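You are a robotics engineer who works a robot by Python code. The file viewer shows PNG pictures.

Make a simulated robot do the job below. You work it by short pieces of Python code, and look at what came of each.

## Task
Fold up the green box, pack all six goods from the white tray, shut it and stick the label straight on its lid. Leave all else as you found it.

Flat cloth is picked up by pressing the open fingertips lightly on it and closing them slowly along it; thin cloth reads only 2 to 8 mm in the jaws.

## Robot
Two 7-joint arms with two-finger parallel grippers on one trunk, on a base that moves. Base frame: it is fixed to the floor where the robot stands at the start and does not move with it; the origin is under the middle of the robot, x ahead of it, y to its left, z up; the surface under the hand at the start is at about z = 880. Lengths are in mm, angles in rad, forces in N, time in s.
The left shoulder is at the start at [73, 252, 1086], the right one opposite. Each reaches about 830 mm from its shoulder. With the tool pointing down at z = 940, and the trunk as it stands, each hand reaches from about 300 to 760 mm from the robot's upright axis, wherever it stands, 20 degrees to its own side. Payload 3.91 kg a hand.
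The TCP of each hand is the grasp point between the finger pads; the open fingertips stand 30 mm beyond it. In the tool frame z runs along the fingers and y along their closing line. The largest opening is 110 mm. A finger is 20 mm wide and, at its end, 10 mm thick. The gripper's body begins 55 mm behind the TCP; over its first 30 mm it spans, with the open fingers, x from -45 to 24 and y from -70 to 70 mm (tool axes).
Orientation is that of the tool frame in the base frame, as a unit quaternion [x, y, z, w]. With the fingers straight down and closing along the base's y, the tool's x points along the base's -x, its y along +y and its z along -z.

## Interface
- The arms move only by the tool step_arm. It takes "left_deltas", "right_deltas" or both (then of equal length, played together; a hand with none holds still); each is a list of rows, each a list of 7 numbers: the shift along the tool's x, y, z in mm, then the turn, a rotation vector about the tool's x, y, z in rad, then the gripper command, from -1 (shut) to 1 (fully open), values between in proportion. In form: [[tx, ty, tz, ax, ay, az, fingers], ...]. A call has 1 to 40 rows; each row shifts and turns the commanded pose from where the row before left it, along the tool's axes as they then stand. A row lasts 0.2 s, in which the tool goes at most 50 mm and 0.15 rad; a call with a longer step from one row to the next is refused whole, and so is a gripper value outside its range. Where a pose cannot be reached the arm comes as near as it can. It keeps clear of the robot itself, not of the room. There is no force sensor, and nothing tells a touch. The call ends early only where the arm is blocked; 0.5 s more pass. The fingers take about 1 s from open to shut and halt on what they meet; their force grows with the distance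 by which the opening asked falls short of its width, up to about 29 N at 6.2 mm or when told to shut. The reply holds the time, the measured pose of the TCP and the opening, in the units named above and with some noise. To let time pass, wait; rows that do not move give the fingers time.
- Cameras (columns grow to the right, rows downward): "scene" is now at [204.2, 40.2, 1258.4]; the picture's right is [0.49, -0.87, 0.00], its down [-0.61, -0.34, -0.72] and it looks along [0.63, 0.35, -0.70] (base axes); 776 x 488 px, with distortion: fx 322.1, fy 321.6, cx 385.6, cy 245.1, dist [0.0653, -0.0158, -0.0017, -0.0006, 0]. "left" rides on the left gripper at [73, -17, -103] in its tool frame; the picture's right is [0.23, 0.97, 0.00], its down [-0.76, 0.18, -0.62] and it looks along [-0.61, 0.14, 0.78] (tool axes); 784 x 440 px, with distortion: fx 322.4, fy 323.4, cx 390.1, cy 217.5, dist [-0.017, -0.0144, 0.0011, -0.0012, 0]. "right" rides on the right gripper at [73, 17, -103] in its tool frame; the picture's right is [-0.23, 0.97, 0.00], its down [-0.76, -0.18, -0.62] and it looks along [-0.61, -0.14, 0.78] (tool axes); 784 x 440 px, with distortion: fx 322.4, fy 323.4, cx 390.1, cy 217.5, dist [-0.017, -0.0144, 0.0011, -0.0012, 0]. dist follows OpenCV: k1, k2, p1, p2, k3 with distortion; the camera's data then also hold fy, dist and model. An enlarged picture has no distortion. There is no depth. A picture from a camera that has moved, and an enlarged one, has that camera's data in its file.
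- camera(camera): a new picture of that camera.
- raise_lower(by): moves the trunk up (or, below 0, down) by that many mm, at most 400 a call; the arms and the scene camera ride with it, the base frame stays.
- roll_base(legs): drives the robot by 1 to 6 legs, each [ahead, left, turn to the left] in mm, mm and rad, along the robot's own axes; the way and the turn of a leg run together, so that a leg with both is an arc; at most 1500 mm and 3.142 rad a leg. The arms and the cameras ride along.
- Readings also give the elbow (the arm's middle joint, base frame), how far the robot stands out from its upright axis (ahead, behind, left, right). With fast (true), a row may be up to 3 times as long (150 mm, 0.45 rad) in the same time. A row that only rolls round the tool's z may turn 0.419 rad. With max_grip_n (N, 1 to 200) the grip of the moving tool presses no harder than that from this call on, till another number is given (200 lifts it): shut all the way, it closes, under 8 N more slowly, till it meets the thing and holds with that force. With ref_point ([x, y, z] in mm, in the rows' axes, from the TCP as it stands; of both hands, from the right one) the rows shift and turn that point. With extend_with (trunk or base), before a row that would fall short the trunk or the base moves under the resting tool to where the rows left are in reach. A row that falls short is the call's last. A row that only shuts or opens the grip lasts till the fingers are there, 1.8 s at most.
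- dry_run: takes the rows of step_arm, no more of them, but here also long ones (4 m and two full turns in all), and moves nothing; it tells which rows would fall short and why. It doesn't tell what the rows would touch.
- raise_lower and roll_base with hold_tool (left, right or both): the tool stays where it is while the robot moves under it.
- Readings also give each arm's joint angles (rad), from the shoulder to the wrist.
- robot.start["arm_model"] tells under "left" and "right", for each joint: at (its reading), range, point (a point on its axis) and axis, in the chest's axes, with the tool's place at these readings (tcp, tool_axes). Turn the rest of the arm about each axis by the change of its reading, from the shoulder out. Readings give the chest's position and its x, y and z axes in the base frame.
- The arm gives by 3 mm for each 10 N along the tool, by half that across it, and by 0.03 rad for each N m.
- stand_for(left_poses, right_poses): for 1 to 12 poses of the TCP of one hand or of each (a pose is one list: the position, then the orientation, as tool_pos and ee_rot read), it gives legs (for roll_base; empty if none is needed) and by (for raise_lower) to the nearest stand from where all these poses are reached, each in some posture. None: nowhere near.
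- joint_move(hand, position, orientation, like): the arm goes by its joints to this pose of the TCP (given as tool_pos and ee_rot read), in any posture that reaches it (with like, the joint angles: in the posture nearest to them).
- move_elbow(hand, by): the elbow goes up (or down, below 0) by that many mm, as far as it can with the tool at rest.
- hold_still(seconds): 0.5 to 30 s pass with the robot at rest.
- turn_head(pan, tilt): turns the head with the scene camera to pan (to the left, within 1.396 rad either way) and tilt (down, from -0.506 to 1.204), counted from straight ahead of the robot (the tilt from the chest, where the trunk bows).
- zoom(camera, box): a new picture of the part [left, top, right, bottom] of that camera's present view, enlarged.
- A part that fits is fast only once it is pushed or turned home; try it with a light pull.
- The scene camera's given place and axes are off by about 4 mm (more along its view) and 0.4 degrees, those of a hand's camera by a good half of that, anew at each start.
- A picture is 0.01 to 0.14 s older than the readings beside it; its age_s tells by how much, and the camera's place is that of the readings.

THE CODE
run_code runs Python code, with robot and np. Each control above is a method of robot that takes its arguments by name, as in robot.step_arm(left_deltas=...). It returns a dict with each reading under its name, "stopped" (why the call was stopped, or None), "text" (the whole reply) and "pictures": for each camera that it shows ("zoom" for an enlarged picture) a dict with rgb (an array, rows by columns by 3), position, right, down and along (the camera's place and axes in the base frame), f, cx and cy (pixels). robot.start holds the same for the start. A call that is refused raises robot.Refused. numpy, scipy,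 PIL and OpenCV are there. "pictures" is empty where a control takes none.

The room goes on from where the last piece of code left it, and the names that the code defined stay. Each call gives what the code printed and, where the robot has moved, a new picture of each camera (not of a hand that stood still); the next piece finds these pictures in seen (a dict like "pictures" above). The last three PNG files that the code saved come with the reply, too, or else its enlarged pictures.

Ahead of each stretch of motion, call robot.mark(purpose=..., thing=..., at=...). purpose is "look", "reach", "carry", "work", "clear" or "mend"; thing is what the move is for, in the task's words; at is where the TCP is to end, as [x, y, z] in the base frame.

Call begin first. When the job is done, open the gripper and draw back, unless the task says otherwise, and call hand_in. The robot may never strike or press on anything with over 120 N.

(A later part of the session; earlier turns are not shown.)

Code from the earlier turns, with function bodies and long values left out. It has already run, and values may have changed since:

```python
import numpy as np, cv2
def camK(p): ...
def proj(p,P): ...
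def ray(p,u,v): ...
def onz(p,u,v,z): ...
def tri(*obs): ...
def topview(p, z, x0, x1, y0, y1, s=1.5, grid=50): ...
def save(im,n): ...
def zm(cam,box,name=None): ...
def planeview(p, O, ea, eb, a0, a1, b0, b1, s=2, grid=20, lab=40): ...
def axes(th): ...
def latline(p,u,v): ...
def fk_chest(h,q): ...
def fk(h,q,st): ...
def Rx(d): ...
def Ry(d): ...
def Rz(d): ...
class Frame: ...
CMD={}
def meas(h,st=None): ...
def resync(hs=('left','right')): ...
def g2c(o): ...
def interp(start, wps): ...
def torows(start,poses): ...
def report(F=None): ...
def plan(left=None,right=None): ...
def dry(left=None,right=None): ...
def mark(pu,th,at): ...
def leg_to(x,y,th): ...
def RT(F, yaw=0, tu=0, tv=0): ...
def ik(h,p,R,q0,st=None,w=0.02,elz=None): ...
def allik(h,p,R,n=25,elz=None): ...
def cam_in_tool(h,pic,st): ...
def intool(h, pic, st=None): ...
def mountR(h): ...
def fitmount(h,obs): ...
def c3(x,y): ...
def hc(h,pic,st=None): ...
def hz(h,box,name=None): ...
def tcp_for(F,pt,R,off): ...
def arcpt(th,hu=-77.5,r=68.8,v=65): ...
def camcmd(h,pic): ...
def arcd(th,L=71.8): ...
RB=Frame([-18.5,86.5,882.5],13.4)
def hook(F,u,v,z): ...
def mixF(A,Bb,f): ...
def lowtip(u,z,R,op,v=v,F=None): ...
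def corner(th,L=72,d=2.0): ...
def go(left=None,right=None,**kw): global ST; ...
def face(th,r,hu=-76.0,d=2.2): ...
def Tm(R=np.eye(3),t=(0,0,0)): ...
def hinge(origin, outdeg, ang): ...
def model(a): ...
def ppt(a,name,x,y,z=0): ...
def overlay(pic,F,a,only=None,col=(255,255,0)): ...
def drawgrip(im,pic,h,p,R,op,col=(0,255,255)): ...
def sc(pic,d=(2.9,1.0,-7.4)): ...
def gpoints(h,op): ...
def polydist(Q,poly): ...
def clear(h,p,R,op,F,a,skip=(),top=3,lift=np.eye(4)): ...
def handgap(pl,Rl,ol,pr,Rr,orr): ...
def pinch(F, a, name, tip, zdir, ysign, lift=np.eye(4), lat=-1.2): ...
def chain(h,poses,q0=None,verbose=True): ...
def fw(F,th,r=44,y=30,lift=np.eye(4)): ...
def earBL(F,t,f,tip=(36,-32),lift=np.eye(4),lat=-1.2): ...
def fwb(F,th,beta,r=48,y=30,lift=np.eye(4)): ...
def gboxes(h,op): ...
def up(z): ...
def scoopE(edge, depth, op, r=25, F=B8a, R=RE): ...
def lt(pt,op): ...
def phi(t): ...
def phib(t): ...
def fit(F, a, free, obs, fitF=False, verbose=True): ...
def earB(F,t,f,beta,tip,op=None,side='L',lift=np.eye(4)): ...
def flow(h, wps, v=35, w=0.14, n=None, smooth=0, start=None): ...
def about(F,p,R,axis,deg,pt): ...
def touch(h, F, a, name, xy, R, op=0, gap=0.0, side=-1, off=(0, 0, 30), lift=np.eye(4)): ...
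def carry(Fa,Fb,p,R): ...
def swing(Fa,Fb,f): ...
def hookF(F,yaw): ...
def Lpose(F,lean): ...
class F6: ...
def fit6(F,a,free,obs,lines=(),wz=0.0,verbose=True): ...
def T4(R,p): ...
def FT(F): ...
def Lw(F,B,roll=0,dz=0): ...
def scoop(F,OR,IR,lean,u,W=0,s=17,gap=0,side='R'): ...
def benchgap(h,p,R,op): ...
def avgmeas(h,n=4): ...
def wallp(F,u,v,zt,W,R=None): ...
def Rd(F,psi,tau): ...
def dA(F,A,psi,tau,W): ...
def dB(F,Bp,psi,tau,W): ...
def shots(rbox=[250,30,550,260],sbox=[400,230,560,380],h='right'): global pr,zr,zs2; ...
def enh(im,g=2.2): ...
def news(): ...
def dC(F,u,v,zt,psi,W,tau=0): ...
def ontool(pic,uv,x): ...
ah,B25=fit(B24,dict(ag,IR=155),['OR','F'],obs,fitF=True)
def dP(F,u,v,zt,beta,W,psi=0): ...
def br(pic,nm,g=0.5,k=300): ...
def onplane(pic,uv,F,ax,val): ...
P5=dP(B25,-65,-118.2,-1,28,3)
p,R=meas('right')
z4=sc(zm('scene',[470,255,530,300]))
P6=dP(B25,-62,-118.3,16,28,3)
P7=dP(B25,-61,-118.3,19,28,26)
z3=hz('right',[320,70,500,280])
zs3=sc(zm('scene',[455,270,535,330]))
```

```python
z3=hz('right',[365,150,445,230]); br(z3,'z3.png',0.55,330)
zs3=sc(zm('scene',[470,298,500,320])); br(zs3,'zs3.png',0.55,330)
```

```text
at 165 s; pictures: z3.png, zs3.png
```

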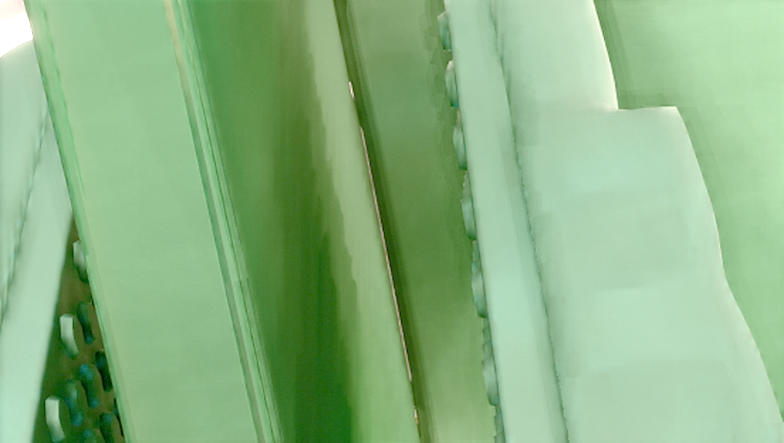

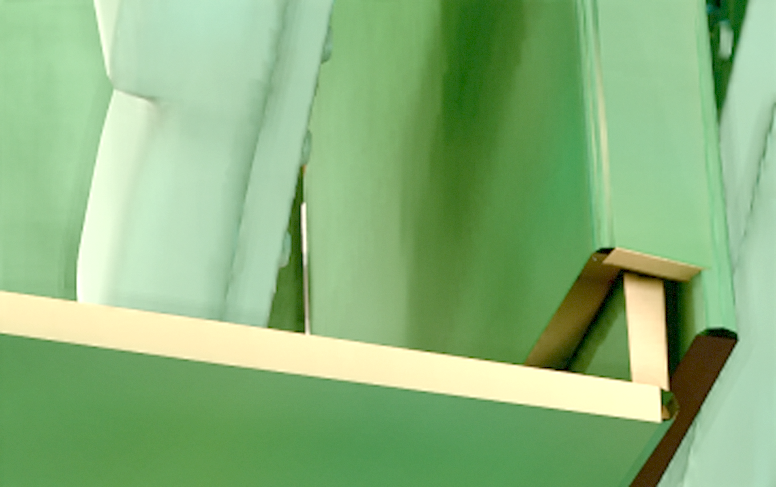

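```python
ai=dict(F=83.5,B=87,D=-1,OR=90,IR=180,FR=90,BR=90,BL=85,FL=-12,WR=10)
p,R=meas('left'); print(B25.l(p).round(1),(B25.R.T@R).round(3).T)
yawL=np.degrees(np.arctan2(-(B25.R.T@R)[0,1],(B25.R.T@R)[1,1])); print('yaw',yawL)
ax=model(ai)['B'][0][:3,0]; hp=np.array([77.5,119,0.])
M=model(dict(ai,BL=90+yawL))['BL'][0]; print('tip in ear',((B25.l(p+30*R[:,2])-M[:3,3])@M[:3,:3]).round(1))
BL0=90+yawL
def earrot(th,dz=0,W=7): q,Q=about(B25,p+[0,0,1],R,ax,th-BL0,hp); return (q+[0,0,dz],Q,W)
Rg=dP(B25,-61,-117.5,18,28,0)
for th in(100,120,141):
    P=earrot(th); print(th,B25.l(P[0]).round(0),clear('left',*P,B25,dict(ai,BL=th),skip=('BL',),top=4),handgap(*P,Rg[0],Rg[1],9))
P=earrot(141,58); print(B25.l(P[0]+30*P[1][:,2]).round(0),clear('left',*P,B25,dict(ai,BL=110),top=4))
def sweep(th,yaw=0,gap=0,F=None,r=54):
    a_=dict(ai,FL=th,BL=78,F=F or 85); Rr=RT(B25,yaw); M=model(a_)['FL'][0]; n=M[:3,2]
    Rl=B25.R.T@Rr; cs=np.array([[x,y,z] for x in(-10,10) for y in(-10,10) for z in(30,12)])@Rl.T-Rl@[0,0,30]
    P=(M@[r,-46,0,1])[:3]-n*(1.2+gap+(cs@n).max()); return (B25.w(P)-Rr@[0,0,30],Rr,0),a_
for th in(-12,20,50,80,110,135,158):
    P,a_=sweep(th); print(th,B25.l(P[0]).round(0),clear('left',*P,B25,a_,top=4),handgap(*P,Rg[0],Rg[1],9))
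pl=hc('left',robot.camera(camera='left')['pictures']['left']); s0=sc(robot.camera(camera='scene')['pictures']['scene'])
save(overlay(s0,B25,ai),'o1.png'); save(overlay(pl,B25,ai),'o2.png')
```

```text
[ 11.5 120.7  44.4] [[-0.916  0.02  -0.4  ]
 [ 0.017  1.     0.011]
 [ 0.4    0.003 -0.916]]
yaw -1.0026305648665976
tip in ear [ 54.8 -14.1  -0.8]
100 [ 12. 108.  45.] [(14, 'tip-1', 'bottom'), (14, 'tip+1', 'bottom'), (14, 'tip+1', 'OL'), (16, 'tip-1', 'table')] 105
120 [20. 85. 45.] [(13, 'tip-1', 'bottom'), (14, 'tip+1', 'bottom'), (15, 'tip-1', 'table'), (16, 'tip+1', 'table')] 59
141 [36. 66. 44.] [(3, 'rail', 'D'), (8, 'blue', 'D'), (8, 'side', 'D'), (12, 'bar', 'D')] 1
[43. 77. 75.] [(7, 'rail', 'D'), (12, 'blue', 'D'), (12, 'side', 'D'), (16, 'tip+1', 'BL')]
-12 [-99. 169. -18.] [(-46, 'tip+1', 'table'), (-46, 'tip-1', 'table'), (-20, 'shank+1', 'table'), (-20, 'shank-1', 'table')] 180
20 [-70. 175. -15.] [(-43, 'tip+1', 'table'), (-43, 'tip-1', 'table'), (-17, 'shank+1', 'table'), (-17, 'shank-1', 'table')] 184
50 [-43. 166. -13.] [(-41, 'tip+1', 'table'), (-41, 'tip-1', 'table'), (-15, 'shank+1', 'table'), (-15, 'shank-1', 'table')] 175
80 [-23. 141. -11.] [(-39, 'tip+1', 'table'), (-39, 'tip-1', 'table'), (-13, 'shank+1', 'table'), (-13, 'shank-1', 'table')] 150
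110 [-18. 114. -11.] [(-38, 'tip+1', 'table'), (-38, 'tip-1', 'table'), (-12, 'shank+1', 'table'), (-12, 'shank-1', 'table')] 122
135 [-25.  92. -12.] [(-39, 'tip+1', 'table'), (-39, 'tip-1', 'table'), (-13, 'shank+1', 'table'), (-13, 'shank-1', 'table')] 100
158 [-40.  74. -13.] [(-40, 'tip+1', 'table'), (-40, 'tip-1', 'table'), (-14, 'shank+1', 'table'), (-14, 'shank-1', 'table')] 83
at 165 s; pictures: o1.png, o2.png
```

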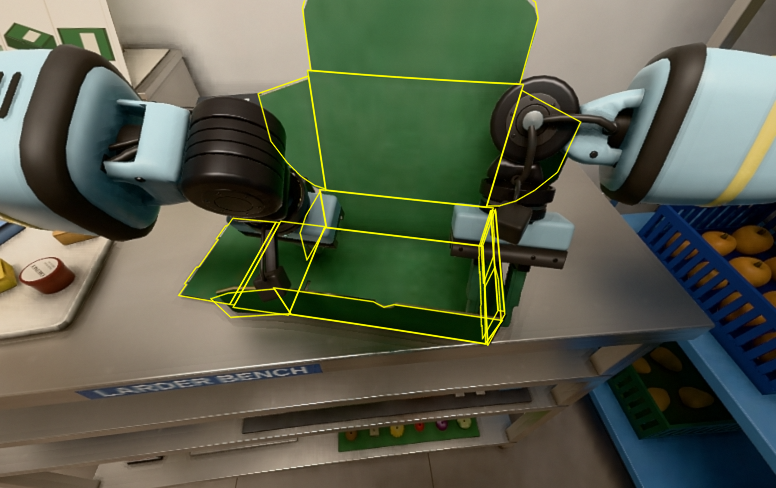

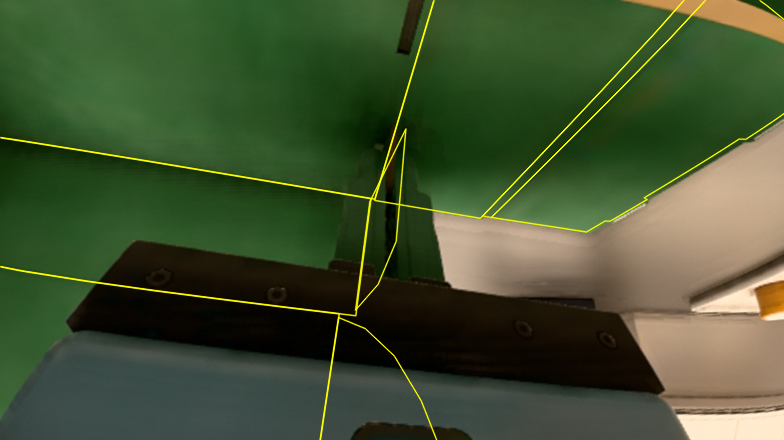

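```python
p,R=meas('left')
def bear(th,W,r=58,z=None):
    M=model(dict(ai,BL=th))['BL'][0]; P=(M@[r,-14,0,1])[:3]-1.2*M[:3,2]
    return (B25.w(P)-R@[-9.5,W/2,30],R,W)
def sweep(th,yaw=0,gap=0,F=None,r=54):
    a_=dict(ai,FL=th,BL=78,F=F or 85); Rr=RT(B25,yaw); M=model(a_)['FL'][0]; n=M[:3,2]
    Rl=B25.R.T@Rr; cs=np.array([[x,y,z] for x in(-10,10) for y in(-10,10) for z in(30,12)])@Rl.T-Rl@[0,0,30]
    P=(M@[r,46,0,1])[:3]-n*(1.2+gap+(cs@n).max()); return (B25.w(P)-Rr@[0,0,30],Rr,0),a_
EB=[bear(92,14,48),bear(105,24,51),bear(122,29,54),bear(140,29,56)]
for th,P in zip((92,105,122,140),EB): print(th,B25.l(P[0]).round(0),B25.l(P[0]+30*P[1][:,2]).round(0),clear('left',*P,B25,dict(ai,BL=th),top=5),handgap(*P,Rg[0],Rg[1],9))
up=(EB[-1][0]-R[:,2]*72,R,26); print('up',B25.l(up[0]+30*R[:,2]).round(0),handgap(*up,Rg[0],Rg[1],9))
S0_,_=sweep(-10,gap=12,F=83)
ov=(B25.w([-60,125,116]),RT(B25,0,10),8); ov2=(S0_[0]+B25.R@[-2,-4,38],RT(B25),0)
SW=[]
for th in(-10,10,30,50,70,90,110,130,145,158):
    P,a_=sweep(th); SW.append(P); print(th,B25.l(P[0]).round(0),clear('left',*P,B25,a_,top=4),handgap(*P,Rg[0],Rg[1],9))
w1=flow('left',EB,v=13,smooth=1)
w2=flow('left',[up,ov,ov2,S0_],v=40,smooth=1,start=w1[-1][:3])
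for P in w2: print(B25.l(P[0]+30*P[1][:,2]).round(0),clear('left',*P[:3],B25,dict(ai,BL=100,FL=-10),top=2))
w3=flow('left',SW,v=28,smooth=1,start=S0_)
dry(w1+w2+w3,None);
```

```text
92 [  9. 112.  40.] [ 21. 112.  13.] [(0, 'shank+1', 'BL'), (0, 'tip+1', 'BL'), (8, 'tip-1', 'bottom'), (9, 'tip+1', 'bottom'), (9, 'tip+1', 'OL')] 119
105 [ 8. 95. 40.] [20. 95. 13.] [(0, 'tip+1', 'BL'), (1, 'shank+1', 'BL'), (8, 'tip-1', 'bottom'), (9, 'tip+1', 'bottom'), (10, 'tip+1', 'OL')] 102
122 [11. 77. 40.] [23. 77. 12.] [(0, 'tip+1', 'BL'), (4, 'shank+1', 'BL'), (8, 'tip-1', 'bottom'), (9, 'tip+1', 'bottom'), (11, 'tip-1', 'table')] 84
140 [20. 62. 39.] [32. 63. 12.] [(0, 'tip+1', 'BL'), (7, 'shank+1', 'BL'), (8, 'tip-1', 'bottom'), (8, 'tip+1', 'bottom'), (10, 'tip-1', 'table')] 69
up [ 4. 62. 78.] 70
-10 [-105.  170.   74.] [(0, 'tip+1', 'FL'), (0, 'tip-1', 'FL'), (4, 'shank-1', 'FL'), (5, 'shank+1', 'FL')] 183
10 [-86. 175.  75.] [(0, 'tip-1', 'FL'), (1, 'tip+1', 'FL'), (5, 'shank-1', 'FL'), (7, 'shank+1', 'FL')] 185
30 [-69. 174.  77.] [(0, 'tip-1', 'FL'), (4, 'tip+1', 'FL'), (5, 'shank-1', 'FL'), (9, 'shank+1', 'FL')] 182
50 [-51. 166.  79.] [(0, 'tip-1', 'FL'), (5, 'shank-1', 'FL'), (7, 'tip+1', 'FL'), (12, 'shank+1', 'FL')] 174
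70 [-36. 151.  80.] [(0, 'tip-1', 'FL'), (6, 'shank-1', 'FL'), (8, 'tip+1', 'FL'), (14, 'shank+1', 'FL')] 159
90 [-28. 130.  81.] [(0, 'tip-1', 'FL'), (6, 'shank-1', 'FL'), (9, 'tip+1', 'FL'), (11, 'shank+1', 'FL')] 138
110 [-26. 114.  81.] [(0, 'tip-1', 'FL'), (7, 'shank-1', 'FL'), (8, 'tip+1', 'FL'), (11, 'shank+1', 'FL')] 122
130 [-31.  96.  80.] [(0, 'tip-1', 'FL'), (6, 'tip+1', 'FL'), (8, 'shank-1', 'FL'), (10, 'shank+1', 'FL')] 104
145 [-38.  83.  80.] [(0, 'tip-1', 'FL'), (5, 'tip+1', 'FL'), (8, 'shank-1', 'FL'), (9, 'shank+1', 'FL')] 92
158 [-48.  74.  79.] [(0, 'tip-1', 'FL'), (3, 'tip+1', 'FL'), (8, 'shank+1', 'FL'), (8, 'shank-1', 'FL')] 82
[24. 63. 31.] [(14, 'shank+1', 'BL'), (20, 'tip+1', 'BL')]
[ 9. 64. 63.] [(20, 'tip+1', 'BL'), (33, 'shank+1', 'BL')]
[-15.  83.  81.] [(29, 'tip+1', 'BL'), (45, 'tip-1', 'BL')]
[-40. 110.  84.] [(37, 'tip-1', 'F'), (37, 'tip+1', 'F')]
[-69. 133.  85.] [(13, 'tip-1', 'F'), (15, 'tip-1', 'FL')]
[-101.  152.   81.] [(15, 'tip-1', 'FL'), (16, 'tip+1', 'FL')]
[-120.  166.   59.] [(13, 'tip+1', 'FL'), (14, 'tip-1', 'FL')]
[-119.  168.   41.] [(12, 'tip+1', 'FL'), (12, 'shank+1', 'FL')]
rows 22 | every row is in reach
at 165 s; pictures: scene
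```

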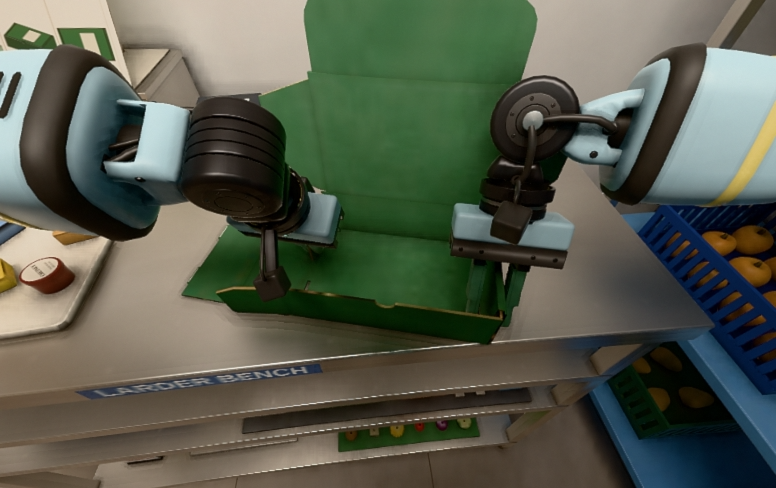

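```python
def bear(th,W,r=58):
    M=model(dict(ai,BL=th,B=85))['BL'][0]; P=(M@[r,-19,0,1])[:3]-1.2*M[:3,2]
    return (B25.w(P)-R@[-9.5,W/2,30],R,W)
CMD['left']=[CMD['left'][0],CMD['left'][1],0]
EB=[bear(92,14,47),bear(105,24,51),bear(122,29,54),bear(140,29,56)]
w0=[(p,R,0,2)]
w1=flow('left',EB,v=12,smooth=1,start=(p,R,2))+[(*EB[-1],1)]
up=(EB[-1][0]-R[:,2]*68,R,26)
w2=flow('left',[up,ov,ov2,S0_],v=36,smooth=1,start=EB[-1])
w3=flow('left',SW,v=26,smooth=1,start=S0_)
mark('work','green box: fold in the left back ear',EB[-1][0])
ok=go(w0+w1,[(*Rg,2)])
if ok:
    mark('work','green box: fold in the left front ear',SW[-1][0])
    go(w2+w3,None)
report(B25)
pl=hc('left',robot.camera(camera='left')['pictures']['left']); s0=sc(robot.camera(camera='scene')['pictures']['scene'])
aj=dict(ai,FL=158,BL=76,B=84,F=84)
save(overlay(s0,B25,aj),'o1.png'); save(overlay(pl,B25,aj),'o2.png')
```

```text
left box [-44.9  75.   79.1] err [3.3 0.8 0.4] rot [-0.4  0.4  0.2] open 0.0 q [2.337, 0.513, -1.616, 1.962, 1.789, -1.553, 1.337] elb [253.7, 550.0, 1147.2]
right box [ -43.6 -116.9   44.8] err [3.3 0.6 0.3] rot [ 0.2 -0.3 -0.1] open 8.9 q [2.234, 0.527, -1.689, 1.773, -1.007, 1.602, -1.805] elb [436.8, -210.6, 1117.1]
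at 171 s; pictures: scene, right, left, o1.png, o2.png
```

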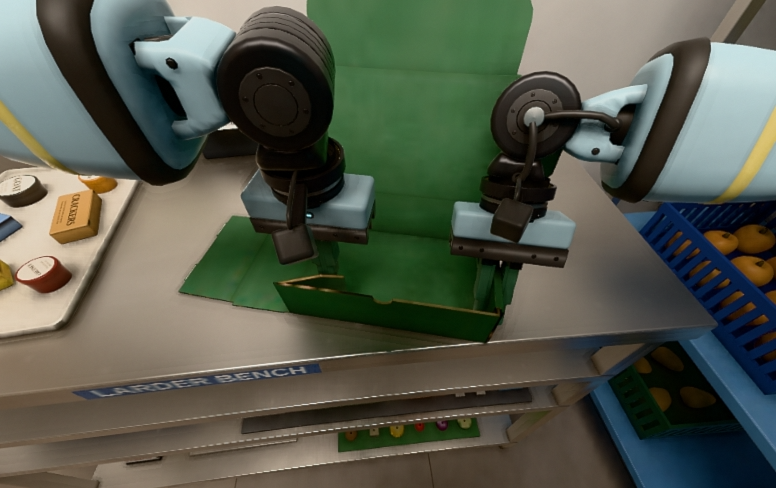

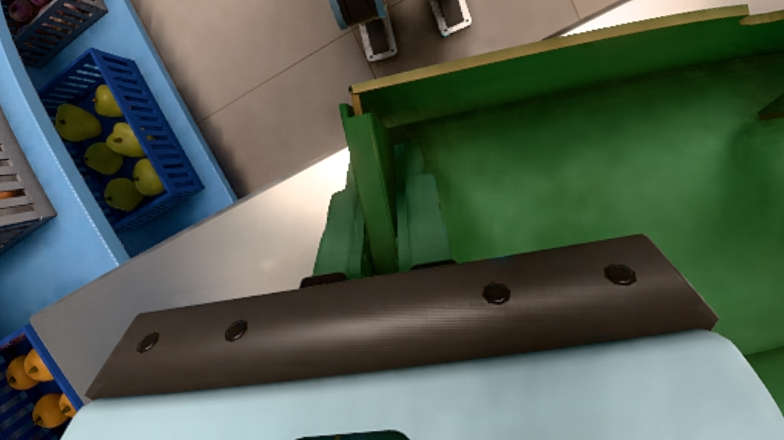

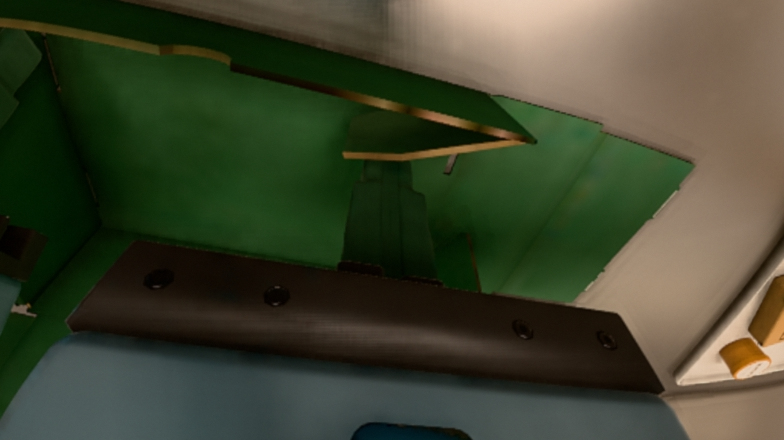

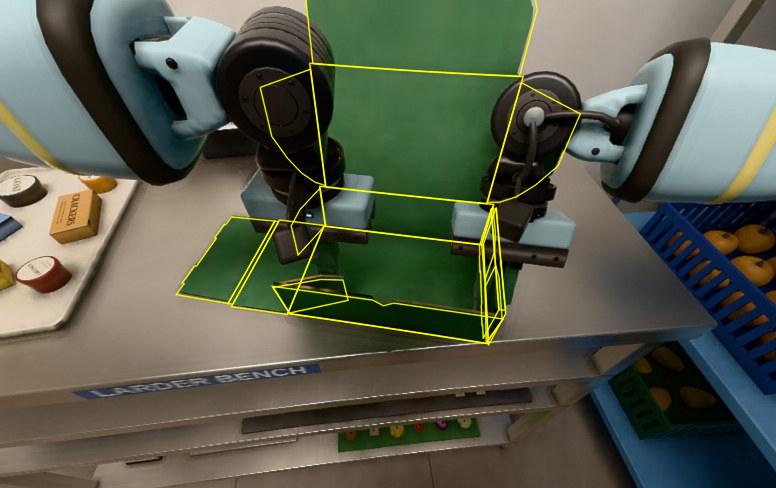

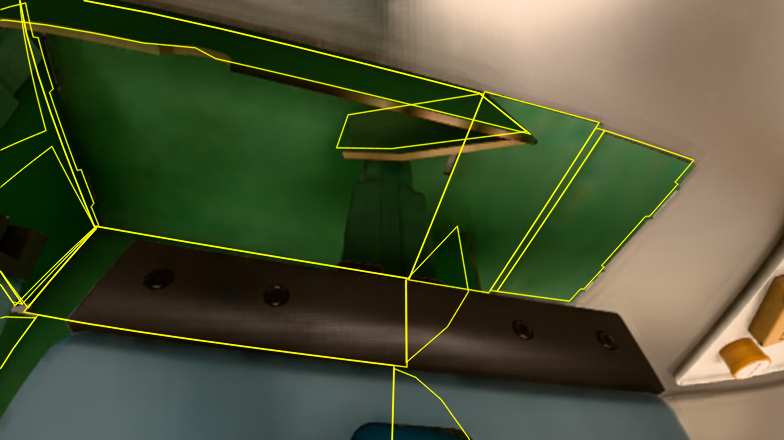

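```python
z1=hz('left',[400,170,560,300]); br(z1,'z1.png')
obs=[(pl,'OL',72.5,79,(603,123)),(pl,'IL',70,73,(693,162)),(pl,'IL',70,-73,(573,303)),(pl,'bottom',-27,115.5,(448,173)),(pl,'F',72,-119.5,(535,141)),(pl,'F',72,-11,(231,64)),(pl,'BL',73,-2.5,(470,233)),(pl,'FL',73,55,(344,155)),
     (s0,'IL',70,73,(179,292)),(s0,'F',72,-119.5,(275,283)),(s0,'bottom',-77.5,-119.5,(487,342))]
ak,B26=fit(B25,aj,['F','BL','FL'],obs,fitF=True)
def sweepB(th,gap=0,r=54,lean=12):
    a_=dict(ak,FL=80,BL=th); Rr=RT(B26,0,lean); M=model(a_)['BL'][0]; n=M[:3,2]
    Rl=B26.R.T@Rr; cs=np.array([[x,y,z] for x in(-10,10) for y in(-10,10) for z in(30,12)])@Rl.T-Rl@[0,0,30]
    P=(M@[r,-44,0,1])[:3]-n*(1.2+gap+(cs@n).max()); return (B26.w(P)-Rr@[0,0,30],Rr,0),a_
SB=[]
for th in(70,90,110,130,145,158):
    P,a_=sweepB(th); SB.append(P); print(th,B26.l(P[0]+30*P[1][:,2]).round(0),clear('left',*P,B26,a_,top=5),handgap(*P,Rg[0],Rg[1],9))
```

```text
{'F': 84.8, 'BL': 67.9, 'FL': 156.7} [ 1.3  1.6 -0.1] res [-2.4  1.5  0.5  0.3 -3.7 -1.1 -2.6 -0.7 -1.6 -0.  -3.8  1.2 -0.2  0.3
 -1.6  0.4 -5.9  1.6 -4.7  0.7 -3.6 -0.3]
70 [ 37. 152.  48.] [(0, 'tip-1', 'BL'), (5, 'shank-1', 'BL'), (8, 'tip+1', 'BL'), (11, 'shank+1', 'BL'), (32, 'side', 'WL')] 162
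90 [ 28. 130.  49.] [(0, 'tip-1', 'BL'), (6, 'shank-1', 'BL'), (9, 'tip+1', 'BL'), (11, 'shank+1', 'BL'), (26, 'shank+1', 'FL')] 140
110 [ 27. 114.  50.] [(0, 'tip-1', 'BL'), (8, 'shank-1', 'BL'), (8, 'tip+1', 'BL'), (12, 'shank+1', 'BL'), (25, 'shank+1', 'FL')] 123
130 [31. 96. 49.] [(0, 'tip-1', 'BL'), (6, 'tip+1', 'BL'), (10, 'shank-1', 'BL'), (13, 'shank+1', 'BL'), (35, 'shank+1', 'FL')] 106
145 [39. 83. 48.] [(0, 'tip-1', 'BL'), (5, 'tip+1', 'BL'), (11, 'shank-1', 'BL'), (12, 'shank+1', 'BL'), (30, 'side', 'D')] 93
158 [49. 74. 47.] [(0, 'tip-1', 'BL'), (3, 'tip+1', 'BL'), (11, 'shank+1', 'BL'), (11, 'shank-1', 'BL'), (20, 'side', 'D')] 84
at 171 s; pictures: z1.png
```

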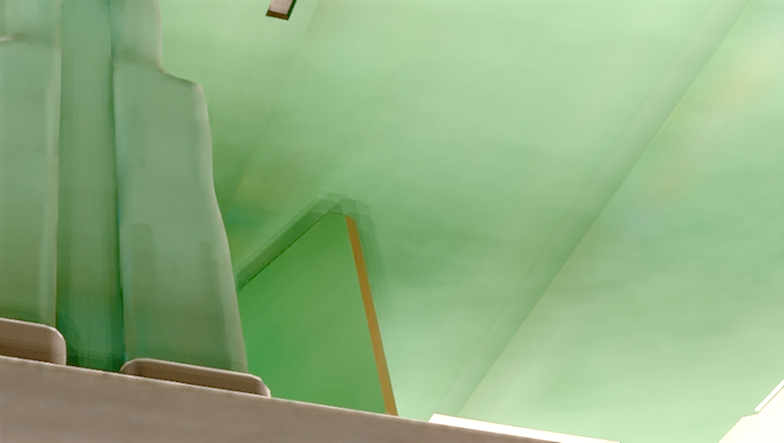

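```python
p,R=meas('left'); CMD['left']=[p,R,0]
Sb0,_=sweepB(68,gap=10)
a1_=(p+B26.R@[8,6,36],R,0); a2_=(B26.w([5,150,116]),RT(B26,0,10),0); a3_=(Sb0[0]+[0,0,30],Sb0[1],0)
w2=flow('left',[a1_,a2_,a3_,Sb0],v=36,smooth=1)
for P in w2: print(B26.l(P[0]+30*P[1][:,2]).round(0),clear('left',*P[:3],B26,dict(ak,FL=90),top=2))
P148,_=sweepB(148)
w3=flow('left',SB[:4]+[P148],v=24,smooth=1,start=Sb0)
dry(w2+w3,None)
mark('work','green box: bend the left back ear further in',P148[0])
go(w2+w3,None); report(B26)
pl=hc('left',robot.camera(camera='left')['pictures']['left']); zs=sc(zm('scene',[230,150,430,330]))
al=dict(ak,FL=80,BL=148)
save(overlay(zs,B26,al,only=['BL','FL','B','F']),'o1.png'); q=dict(pl); q['rgb']=np.clip((pl['rgb']/255.)**0.6*300,0,255).astype(np.uint8); save(overlay(q,B26,al,only=['BL','FL','B','F']),'o2.png')
```

```text
[-42.  76.  69.] [(31, 'tip+1', 'F'), (32, 'tip-1', 'F')]
[-25.  99.  85.] [(18, 'tip+1', 'FL'), (25, 'tip-1', 'FL')]
[ -5. 128.  86.] [(20, 'tip-1', 'FL'), (21, 'tip+1', 'FL')]
[ 19. 154.  84.] [(18, 'tip-1', 'BL'), (22, 'tip+1', 'BL')]
[ 42. 163.  65.] [(10, 'tip-1', 'BL'), (19, 'tip+1', 'BL')]
[ 42. 163.  48.] [(6, 'shank-1', 'BL'), (9, 'tip-1', 'BL')]
rows 11 | every row is in reach
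left box [34.2 80.9 78.2] err [-0.9 -0.   0.8] rot [-0.   0.2  0.2] open 0.0 q [2.307, 0.485, -1.627, 1.813, 1.555, -1.494, 1.222] elb [257.5, 543.5, 1139.7]
right box [ -46.3 -117.1   44.7] err [1.8 2.  0.2] rot [ 0.2 -0.3 -0.1] open 8.9 q [2.231, 0.525, -1.691, 1.773, -1.009, 1.599, -1.805] elb [435.9, -211.1, 1118.8]
at 173 s; pictures: scene, left, o1.png, o2.png
```

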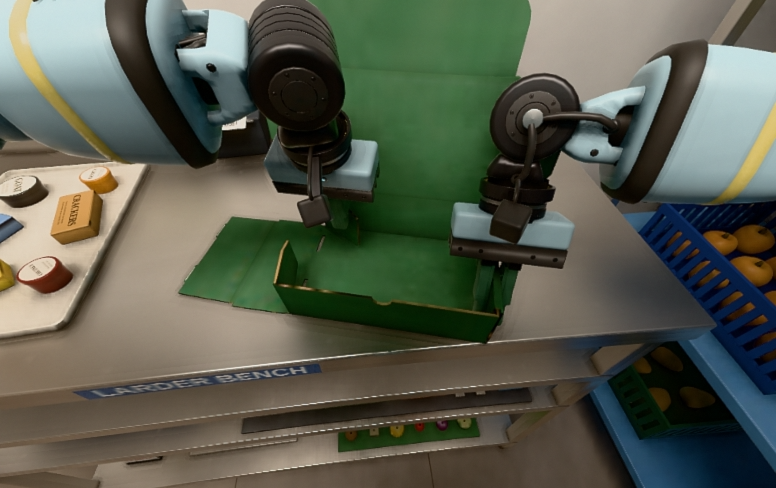

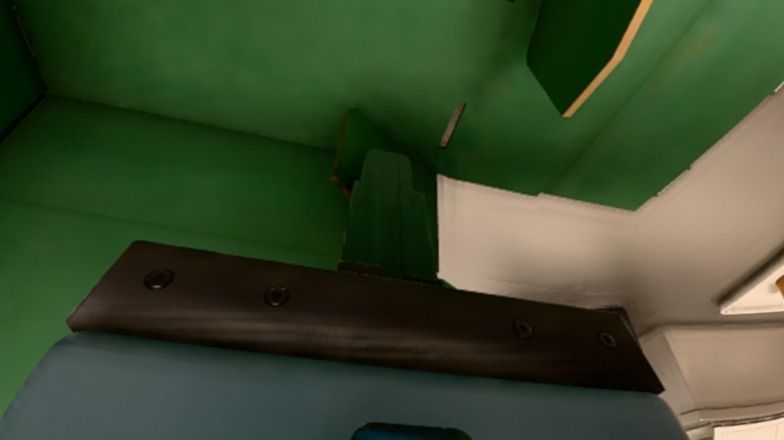

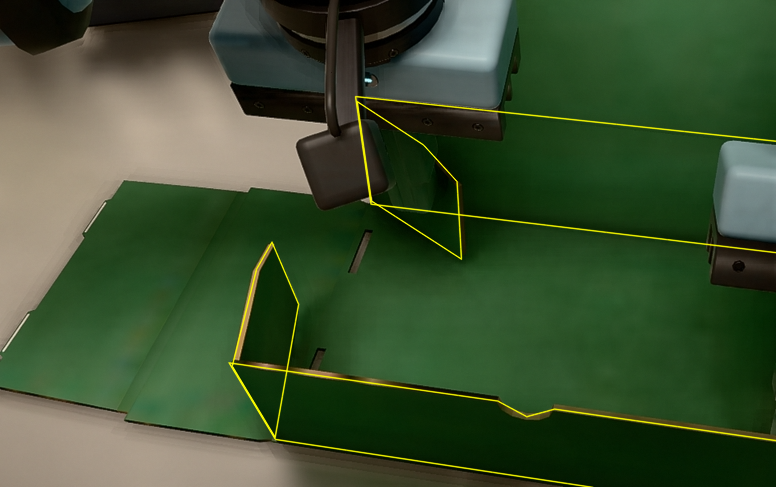

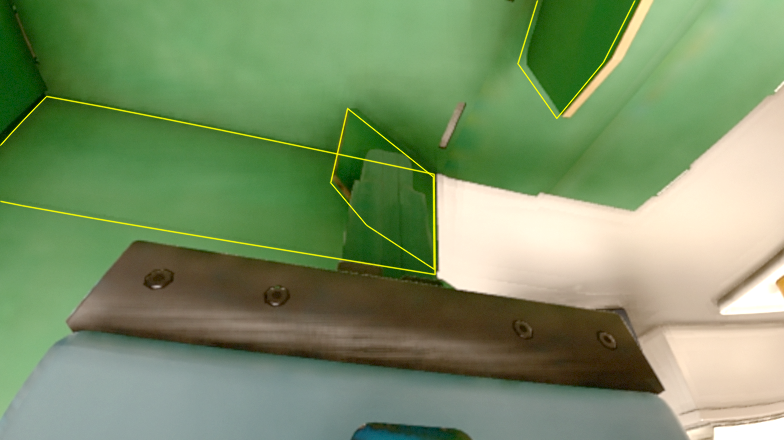

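```python
P161,_=sweepB(161)
def rollF(F,deg,dz=0):
    c=F.w([0,-123,-2.4]); Q=F.R@Rx(deg)@F.R.T; return F6(c+Q@(F.w([0,0,0])-c)+[0,0,dz],Q@F.R)
pRg,RRg=CMD['right'][:2]
def Rroll(deg,dz=0): q,Q=about(B26,pRg,RRg,[1,0,0],deg,[0,-123,-2.4]); return (q+[0,0,dz],Q,0)
Bt=rollF(B26,5.8,0.5)
pre=scoop(Bt,0,0,43,-48,gap=11,side='L')
def traygap(P):
    G=np.vstack(list(gpoints('left',P[2]).values()))@P[1].T+P[0]; Q=RB.l(G); m=Q[:,1]>390
    return round(float(G[:,2].min()-880)), (round(float(Q[m,2].min())) if m.any() else None), round(float(Q[:,1].max()))
print(B26.l(pre[0]).round(0),traygap(pre))
e1=(P161[0]+B26.R@[-6,2,36],P161[1],0); e2=(B26.w([10,170,120]),RT(B26,0,6,-10),0); e3=(pre[0]+B26.R@[4,6,45],RT(B26,0,0,-33),0)
w1=[(*P161,2),(*P161,2)]
w2=flow('left',[e1,e2,e3,pre],v=40,smooth=1,start=P161)
n=len(w1)+len(w2)+2
wr=[(*Rroll(0),4+len(w2)-6),(*Rroll(5.8,0.5),5)]
for P in w2: print(B26.l(P[0]+30*P[1][:,2]).round(0),clear('left',*P[:3],B26,dict(ak,FL=80,BL=90),top=2),traygap(P))
dry(w1+w2,wr);
```

```text
[-48. 293.  36.] (8, 55, 479)
[48. 74. 70.] [(24, 'side', 'D'), (24, 'side', 'WL')] (70, None, 136)
[ 36. 103.  85.] [(15, 'tip+1', 'BL'), (22, 'tip-1', 'BL')] (85, None, 178)
[ 23. 137.  88.] [(21, 'tip-1', 'BL'), (25, 'tip+1', 'BL')] (88, None, 229)
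[  9. 171.  85.] [(38, 'tip-1', 'FL'), (44, 'tip+1', 'FL')] (84, None, 283)
[ -6. 204.  78.] [(63, 'tip-1', 'FL'), (70, 'side', 'WL')] (77, None, 338)
[-21. 235.  69.] [(65, 'tip+1', 'IL'), (67, 'tip+1', 'table')] (67, 268, 393)
[-36. 264.  56.] [(51, 'tip+1', 'IL'), (53, 'tip+1', 'table')] (53, 143, 445)
[-46. 278.  30.] [(27, 'tip+1', 'table'), (28, 'tip+1', 'IL')] (27, 77, 476)
[-48. 275.  12.] [(8, 'tip+1', 'table'), (10, 'tip+1', 'IL')] (8, 55, 479)
rows 13 | every row is in reach
at 173 s; pictures: scene
```

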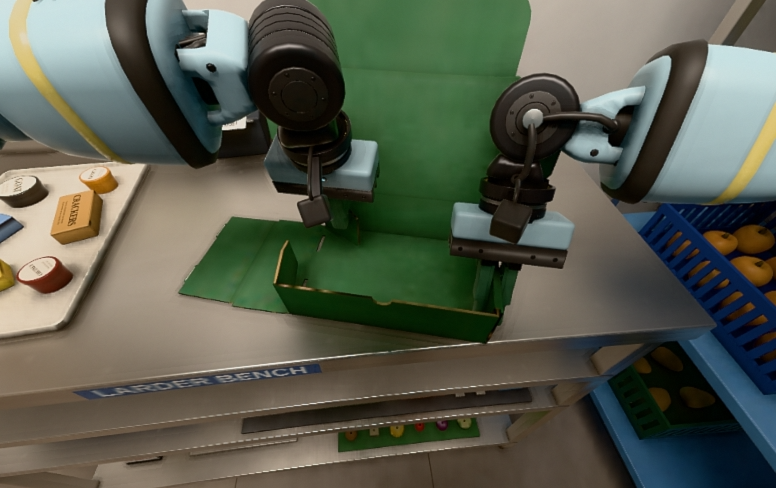

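```python
pre=scoop(Bt,0,0,43,-48,gap=13,side='L')
e2=(B26.w([10,175,120]),RT(B26,0,6,-10),0); e3=(pre[0]+B26.R@[4,28,52],RT(B26,0,0,-33),0); e4=(pre[0]+B26.R@[0,13,12],pre[1],0)
w2=flow('left',[e1,e2,e3,e4,pre],v=38,smooth=1,start=P161)
for P in w2: print(B26.l(P[0]+30*P[1][:,2]).round(0),clear('left',*P[:3],Bt,dict(ak,FL=80,BL=90),top=2),traygap(P))
wr=[(*Rroll(0),4+len(w2)-7),(*Rroll(5.8,0.5),5)]
dry(w1+w2,wr);
```

```text
[49. 73. 67.] [(20, 'side', 'WL'), (20, 'side', 'D')] (68, None, 136)
[38. 97. 84.] [(3, 'tip+1', 'BL'), (13, 'shank+1', 'BL')] (84, None, 169)
[ 28. 128.  87.] [(4, 'tip-1', 'BL'), (14, 'tip+1', 'BL')] (87, None, 213)
[ 17. 158.  87.] [(28, 'tip-1', 'FL'), (35, 'tip-1', 'BL')] (87, None, 259)
[  5. 188.  84.] [(48, 'tip+1', 'IL'), (48, 'tip+1', 'SL')] (84, None, 307)
[ -7. 218.  80.] [(40, 'tip+1', 'IL'), (44, 'tip-1', 'IL')] (78, None, 354)
[-19. 247.  73.] [(30, 'tip+1', 'IL'), (35, 'tip-1', 'IL')] (72, 249, 402)
[-31. 276.  66.] [(24, 'tip+1', 'IL'), (26, 'tip-1', 'IL')] (64, 146, 449)
[-44. 301.  52.] [(27, 'tip-1', 'IL'), (32, 'tip+1', 'IL')] (49, 92, 494)
[-48. 288.  23.] [(13, 'tip-1', 'IL'), (19, 'tip+1', 'table')] (19, 58, 491)
[-48. 277.  10.] [(7, 'tip+1', 'table'), (8, 'shank-1', 'IL')] (7, 54, 480)
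rows 15 | every row is in reach
at 173 s; pictures: scene
```

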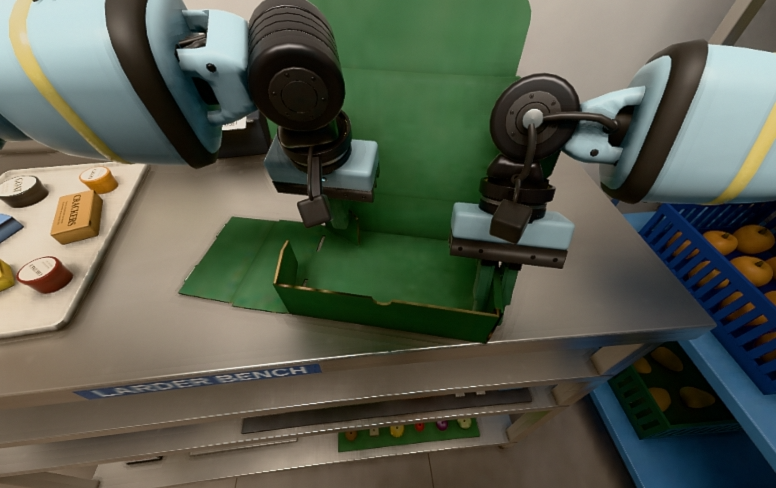

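```python
mark('work','green box: bend the left back ear further in',P161[0])
ok=go(w1,None)
if ok:
    wr=[(*Rroll(0),len(w2)-7),(*Rroll(5.8,0.5),5)]
    mark('reach','green box: fingers under the left side flap',pre[0])
    go(w2,wr)
report(B26)
pl=hc('left',robot.camera(camera='left')['pictures']['left']); zs=sc(zm('scene',[130,150,430,340]))
al=dict(ak,FL=80,BL=80)
save(overlay(zs,Bt,al,only=['BL','FL','OL','IL']),'o1.png'); q=dict(pl); q['rgb']=np.clip((pl['rgb']/255.)**0.6*300,0,255).astype(np.uint8); save(overlay(q,Bt,al,only=['BL','FL','OL','IL']),'o2.png')
```

```text
left box [-47.8 293.5  35. ] err [ 0.2 -1.3  0.7] rot [0.  0.2 0. ] open 0.0 q [1.988, 1.272, -1.477, 1.845, 2.131, -1.293, 0.372] elb [44.0, 679.3, 1074.2]
right box [ -45.9 -122.2   45.7] err [2.2 1.7 0.6] rot [-0.2 -0.2  0.1] open 8.9 q [2.199, 0.585, -1.662, 1.803, -1.012, 1.552, -1.864] elb [430.7, -227.9, 1110.2]
at 177 s; pictures: scene, right, left, o1.png, o2.png
```

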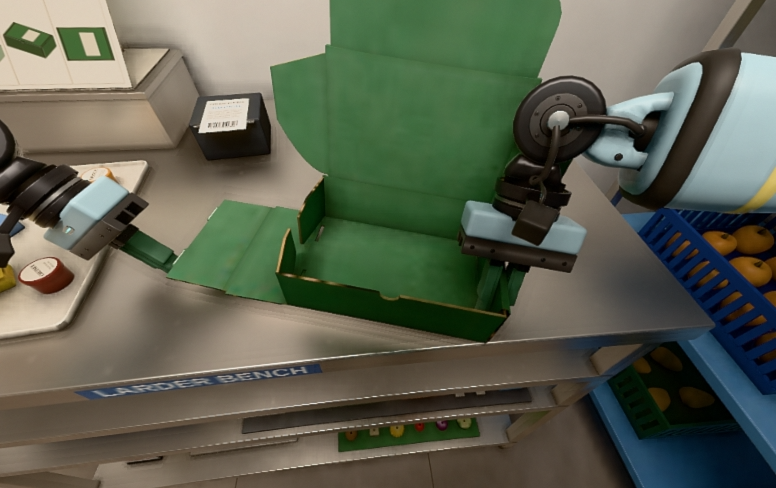

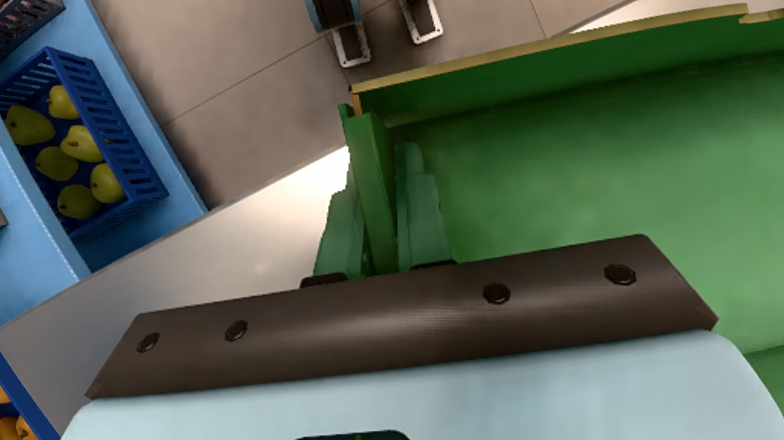

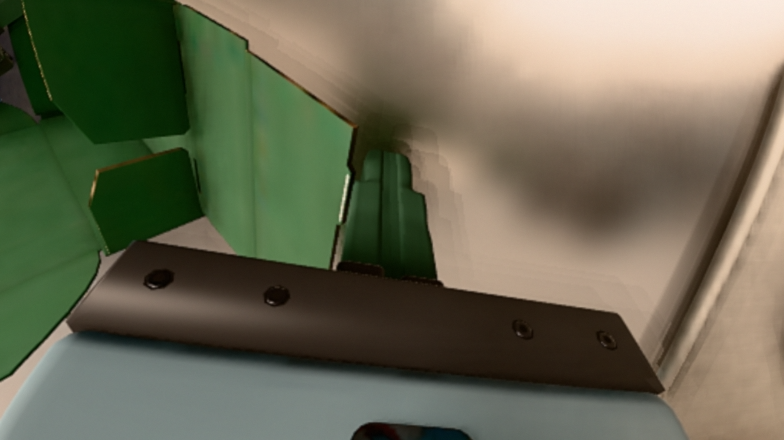

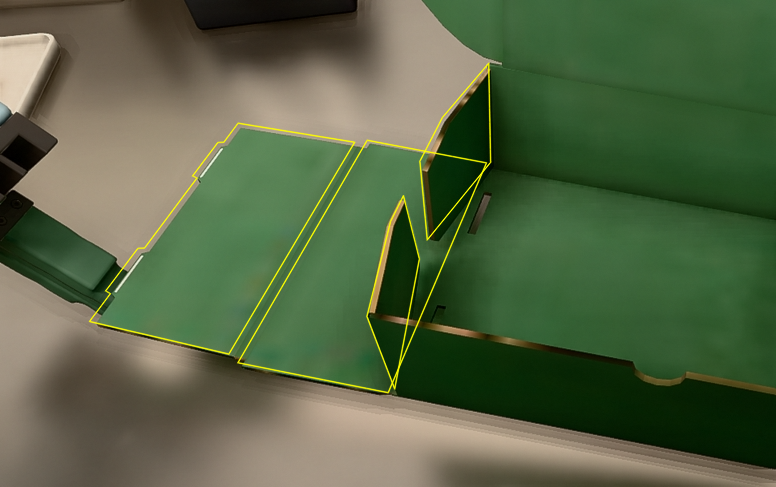

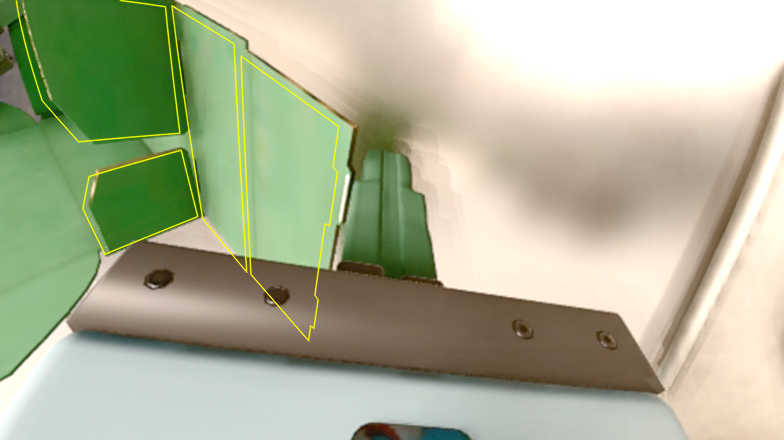

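```python
ks=[(5.8,-2,0,43),(4.2,7,3,42),(2,21,8,39),(0.5,37,13,36),(0,53,17,32),(0,68,22,27)]
KP=[scoop(rollF(B26,k[0],0.5*k[0]/5.8),k[1],k[2],k[3],-48,s=18,side='L') for k in ks]
wl=flow('left',KP,v=20,smooth=1)
zz=[B26.l(P[0])[2] for P in KP]
wr=[(*Rroll(r_,0.5*r_/5.8-0.8*(1-r_/5.8)),1) for r_ in [float(np.interp(B26.l(P[0])[2],zz[:5],[k[0] for k in ks[:5]])) if B26.l(P[0])[1]>200 else 0 for P in wl]]
for P in wl: print(B26.l(P[0]).round(0),traygap(P))
dry(wl,wr)
mark('work','green box: fold up the left side wall',wl[-1][0])
go(wl,wr); report(B26)
pl=hc('left',robot.camera(camera='left')['pictures']['left']); zs=sc(zm('scene',[130,150,430,340]))
am=dict(ak,FL=82,BL=84,OL=68,IL=22)
save(overlay(zs,B26,am,only=['BL','FL','OL','IL']),'o1.png'); q=dict(pl); q['rgb']=np.clip((pl['rgb']/255.)**0.6*300,0,255).astype(np.uint8); save(overlay(q,B26,am,only=['BL','FL','OL','IL']),'o2.png')
```

```text
[-48. 285.  38.] (11, 72, 471)
[-48. 280.  57.] (29, 95, 466)
[-48. 272.  74.] (46, 123, 457)
[-48. 261.  89.] (62, 182, 444)
[-48. 248. 103.] (76, 206, 429)
[-48. 234. 116.] (88, 233, 412)
[-48. 218. 127.] (99, 283, 392)
[-48. 202. 136.] (108, None, 370)
[-48. 184. 144.] (115, None, 346)
[-48. 175. 147.] (119, None, 334)
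rows 10 | every row is in reach
left box [-48.5 174.1 147.4] err [-0.5 -1.1 -0.1] rot [0.1 0.3 0.2] open 0.0 q [2.276, 0.99, -1.429, 1.988, 2.061, -1.415, 0.929] elb [134.5, 649.8, 1127.8]
right box [ -45.5 -117.6   44.4] err [2.7 1.6 0.7] rot [ 0.6 -0.2  0.1] open 8.9 q [2.217, 0.527, -1.689, 1.77, -1.018, 1.599, -1.813] elb [433.9, -208.7, 1117.0]
at 179 s; pictures: scene, right, left, o1.png, o2.png
```

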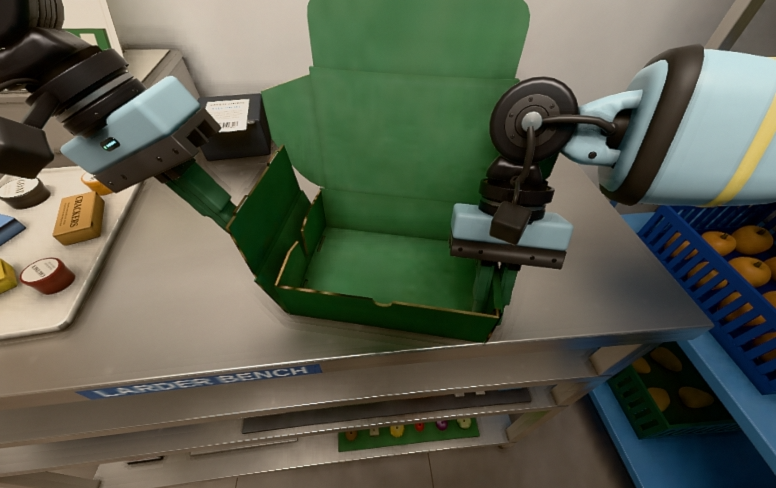

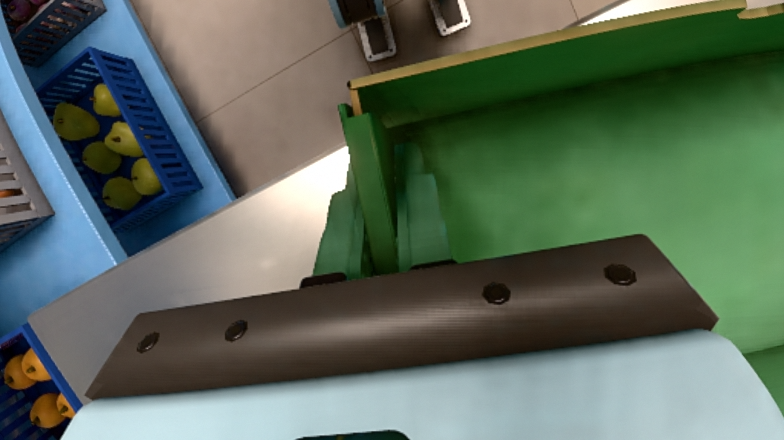

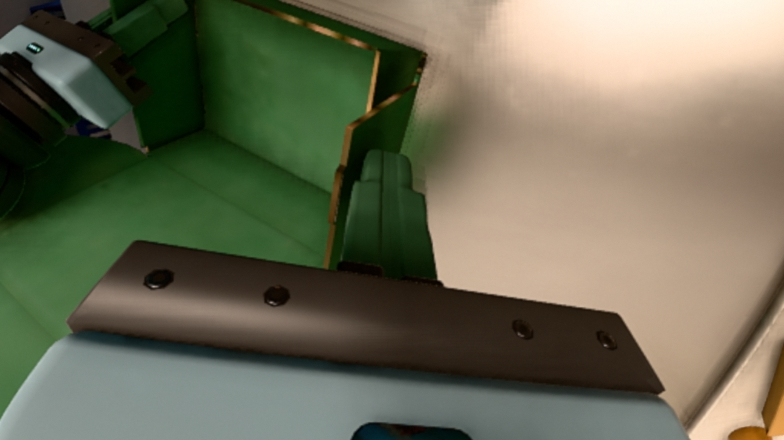

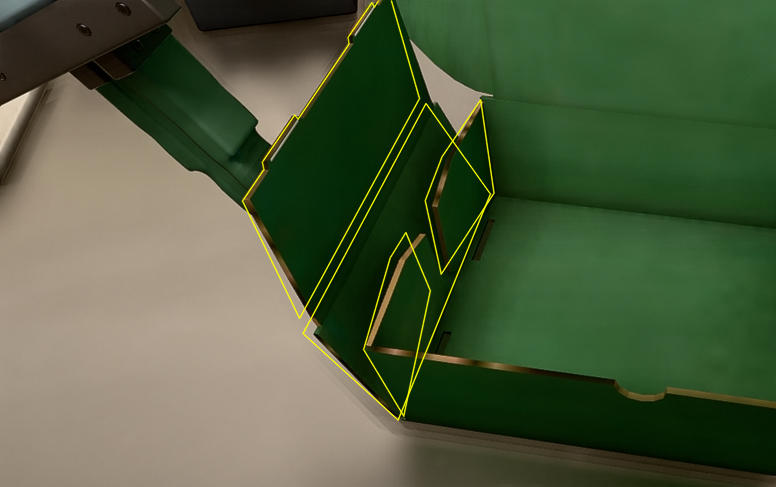

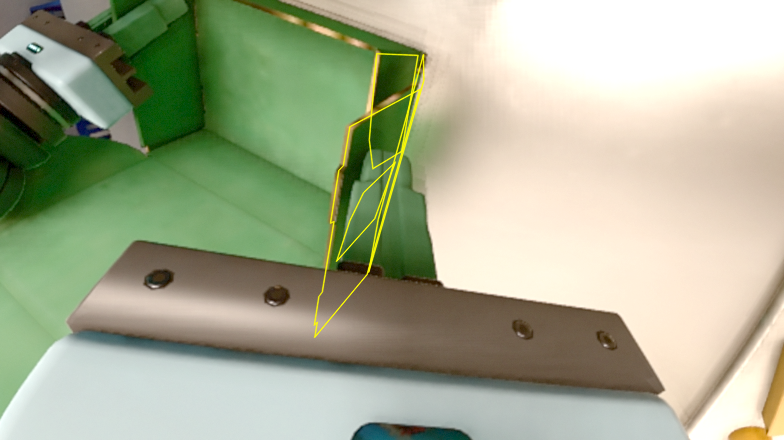

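```python
keys=[(80,27,22,-48,0),(88,36,16,-49,5),(90,50,10,-50,22),(90,65,5,-51,42),(90,78,0,-52,55)]
KP=[scoop(B26,*k,side='L') for k in keys]
wl=flow('left',KP[:2],v=16,smooth=0)
wl=wl+flow('left',KP[2:],n=6,start=KP[1])
wl+=[(*wallp(B26,-53,102,75,55),2),(*wallp(B26,-54,100.5,60,53),2)]
dry(wl,None)
mark('work','green box: roll the left inner wall over the ears',wl[-1][0])
go(wl,None); report(B26)
pl=hc('left',robot.camera(camera='left')['pictures']['left']); zs=sc(zm('scene',[230,190,400,340]))
am=dict(ak,FL=90,BL=90,OL=90,IL=112)
save(overlay(zs,B26,am,only=['FL','OL','IL']),'o1.png'); q=dict(pl); q['rgb']=np.clip((pl['rgb']/255.)**0.6*300,0,255).astype(np.uint8); save(overlay(q,B26,am,only=['FL','OL','IL']),'o2.png')
```

```text
rows 15 | every row is in reach
left box [-55.4 100.4  91.2] err [-1.4 -0.1  1.2] rot [-0.3  0.   0.3] open 54.6 q [2.367, 0.6, -1.625, 2.019, 1.805, -1.555, 1.306] elb [229.6, 571.2, 1161.1]
right box [ -45.5 -117.3   44.4] err [2.6 1.8 0.7] rot [ 0.2 -0.2  0.3] open 8.9 q [2.22, 0.525, -1.688, 1.768, -1.016, 1.604, -1.812] elb [435.8, -206.1, 1114.2]
at 183 s; pictures: scene, left, o1.png, o2.png
```

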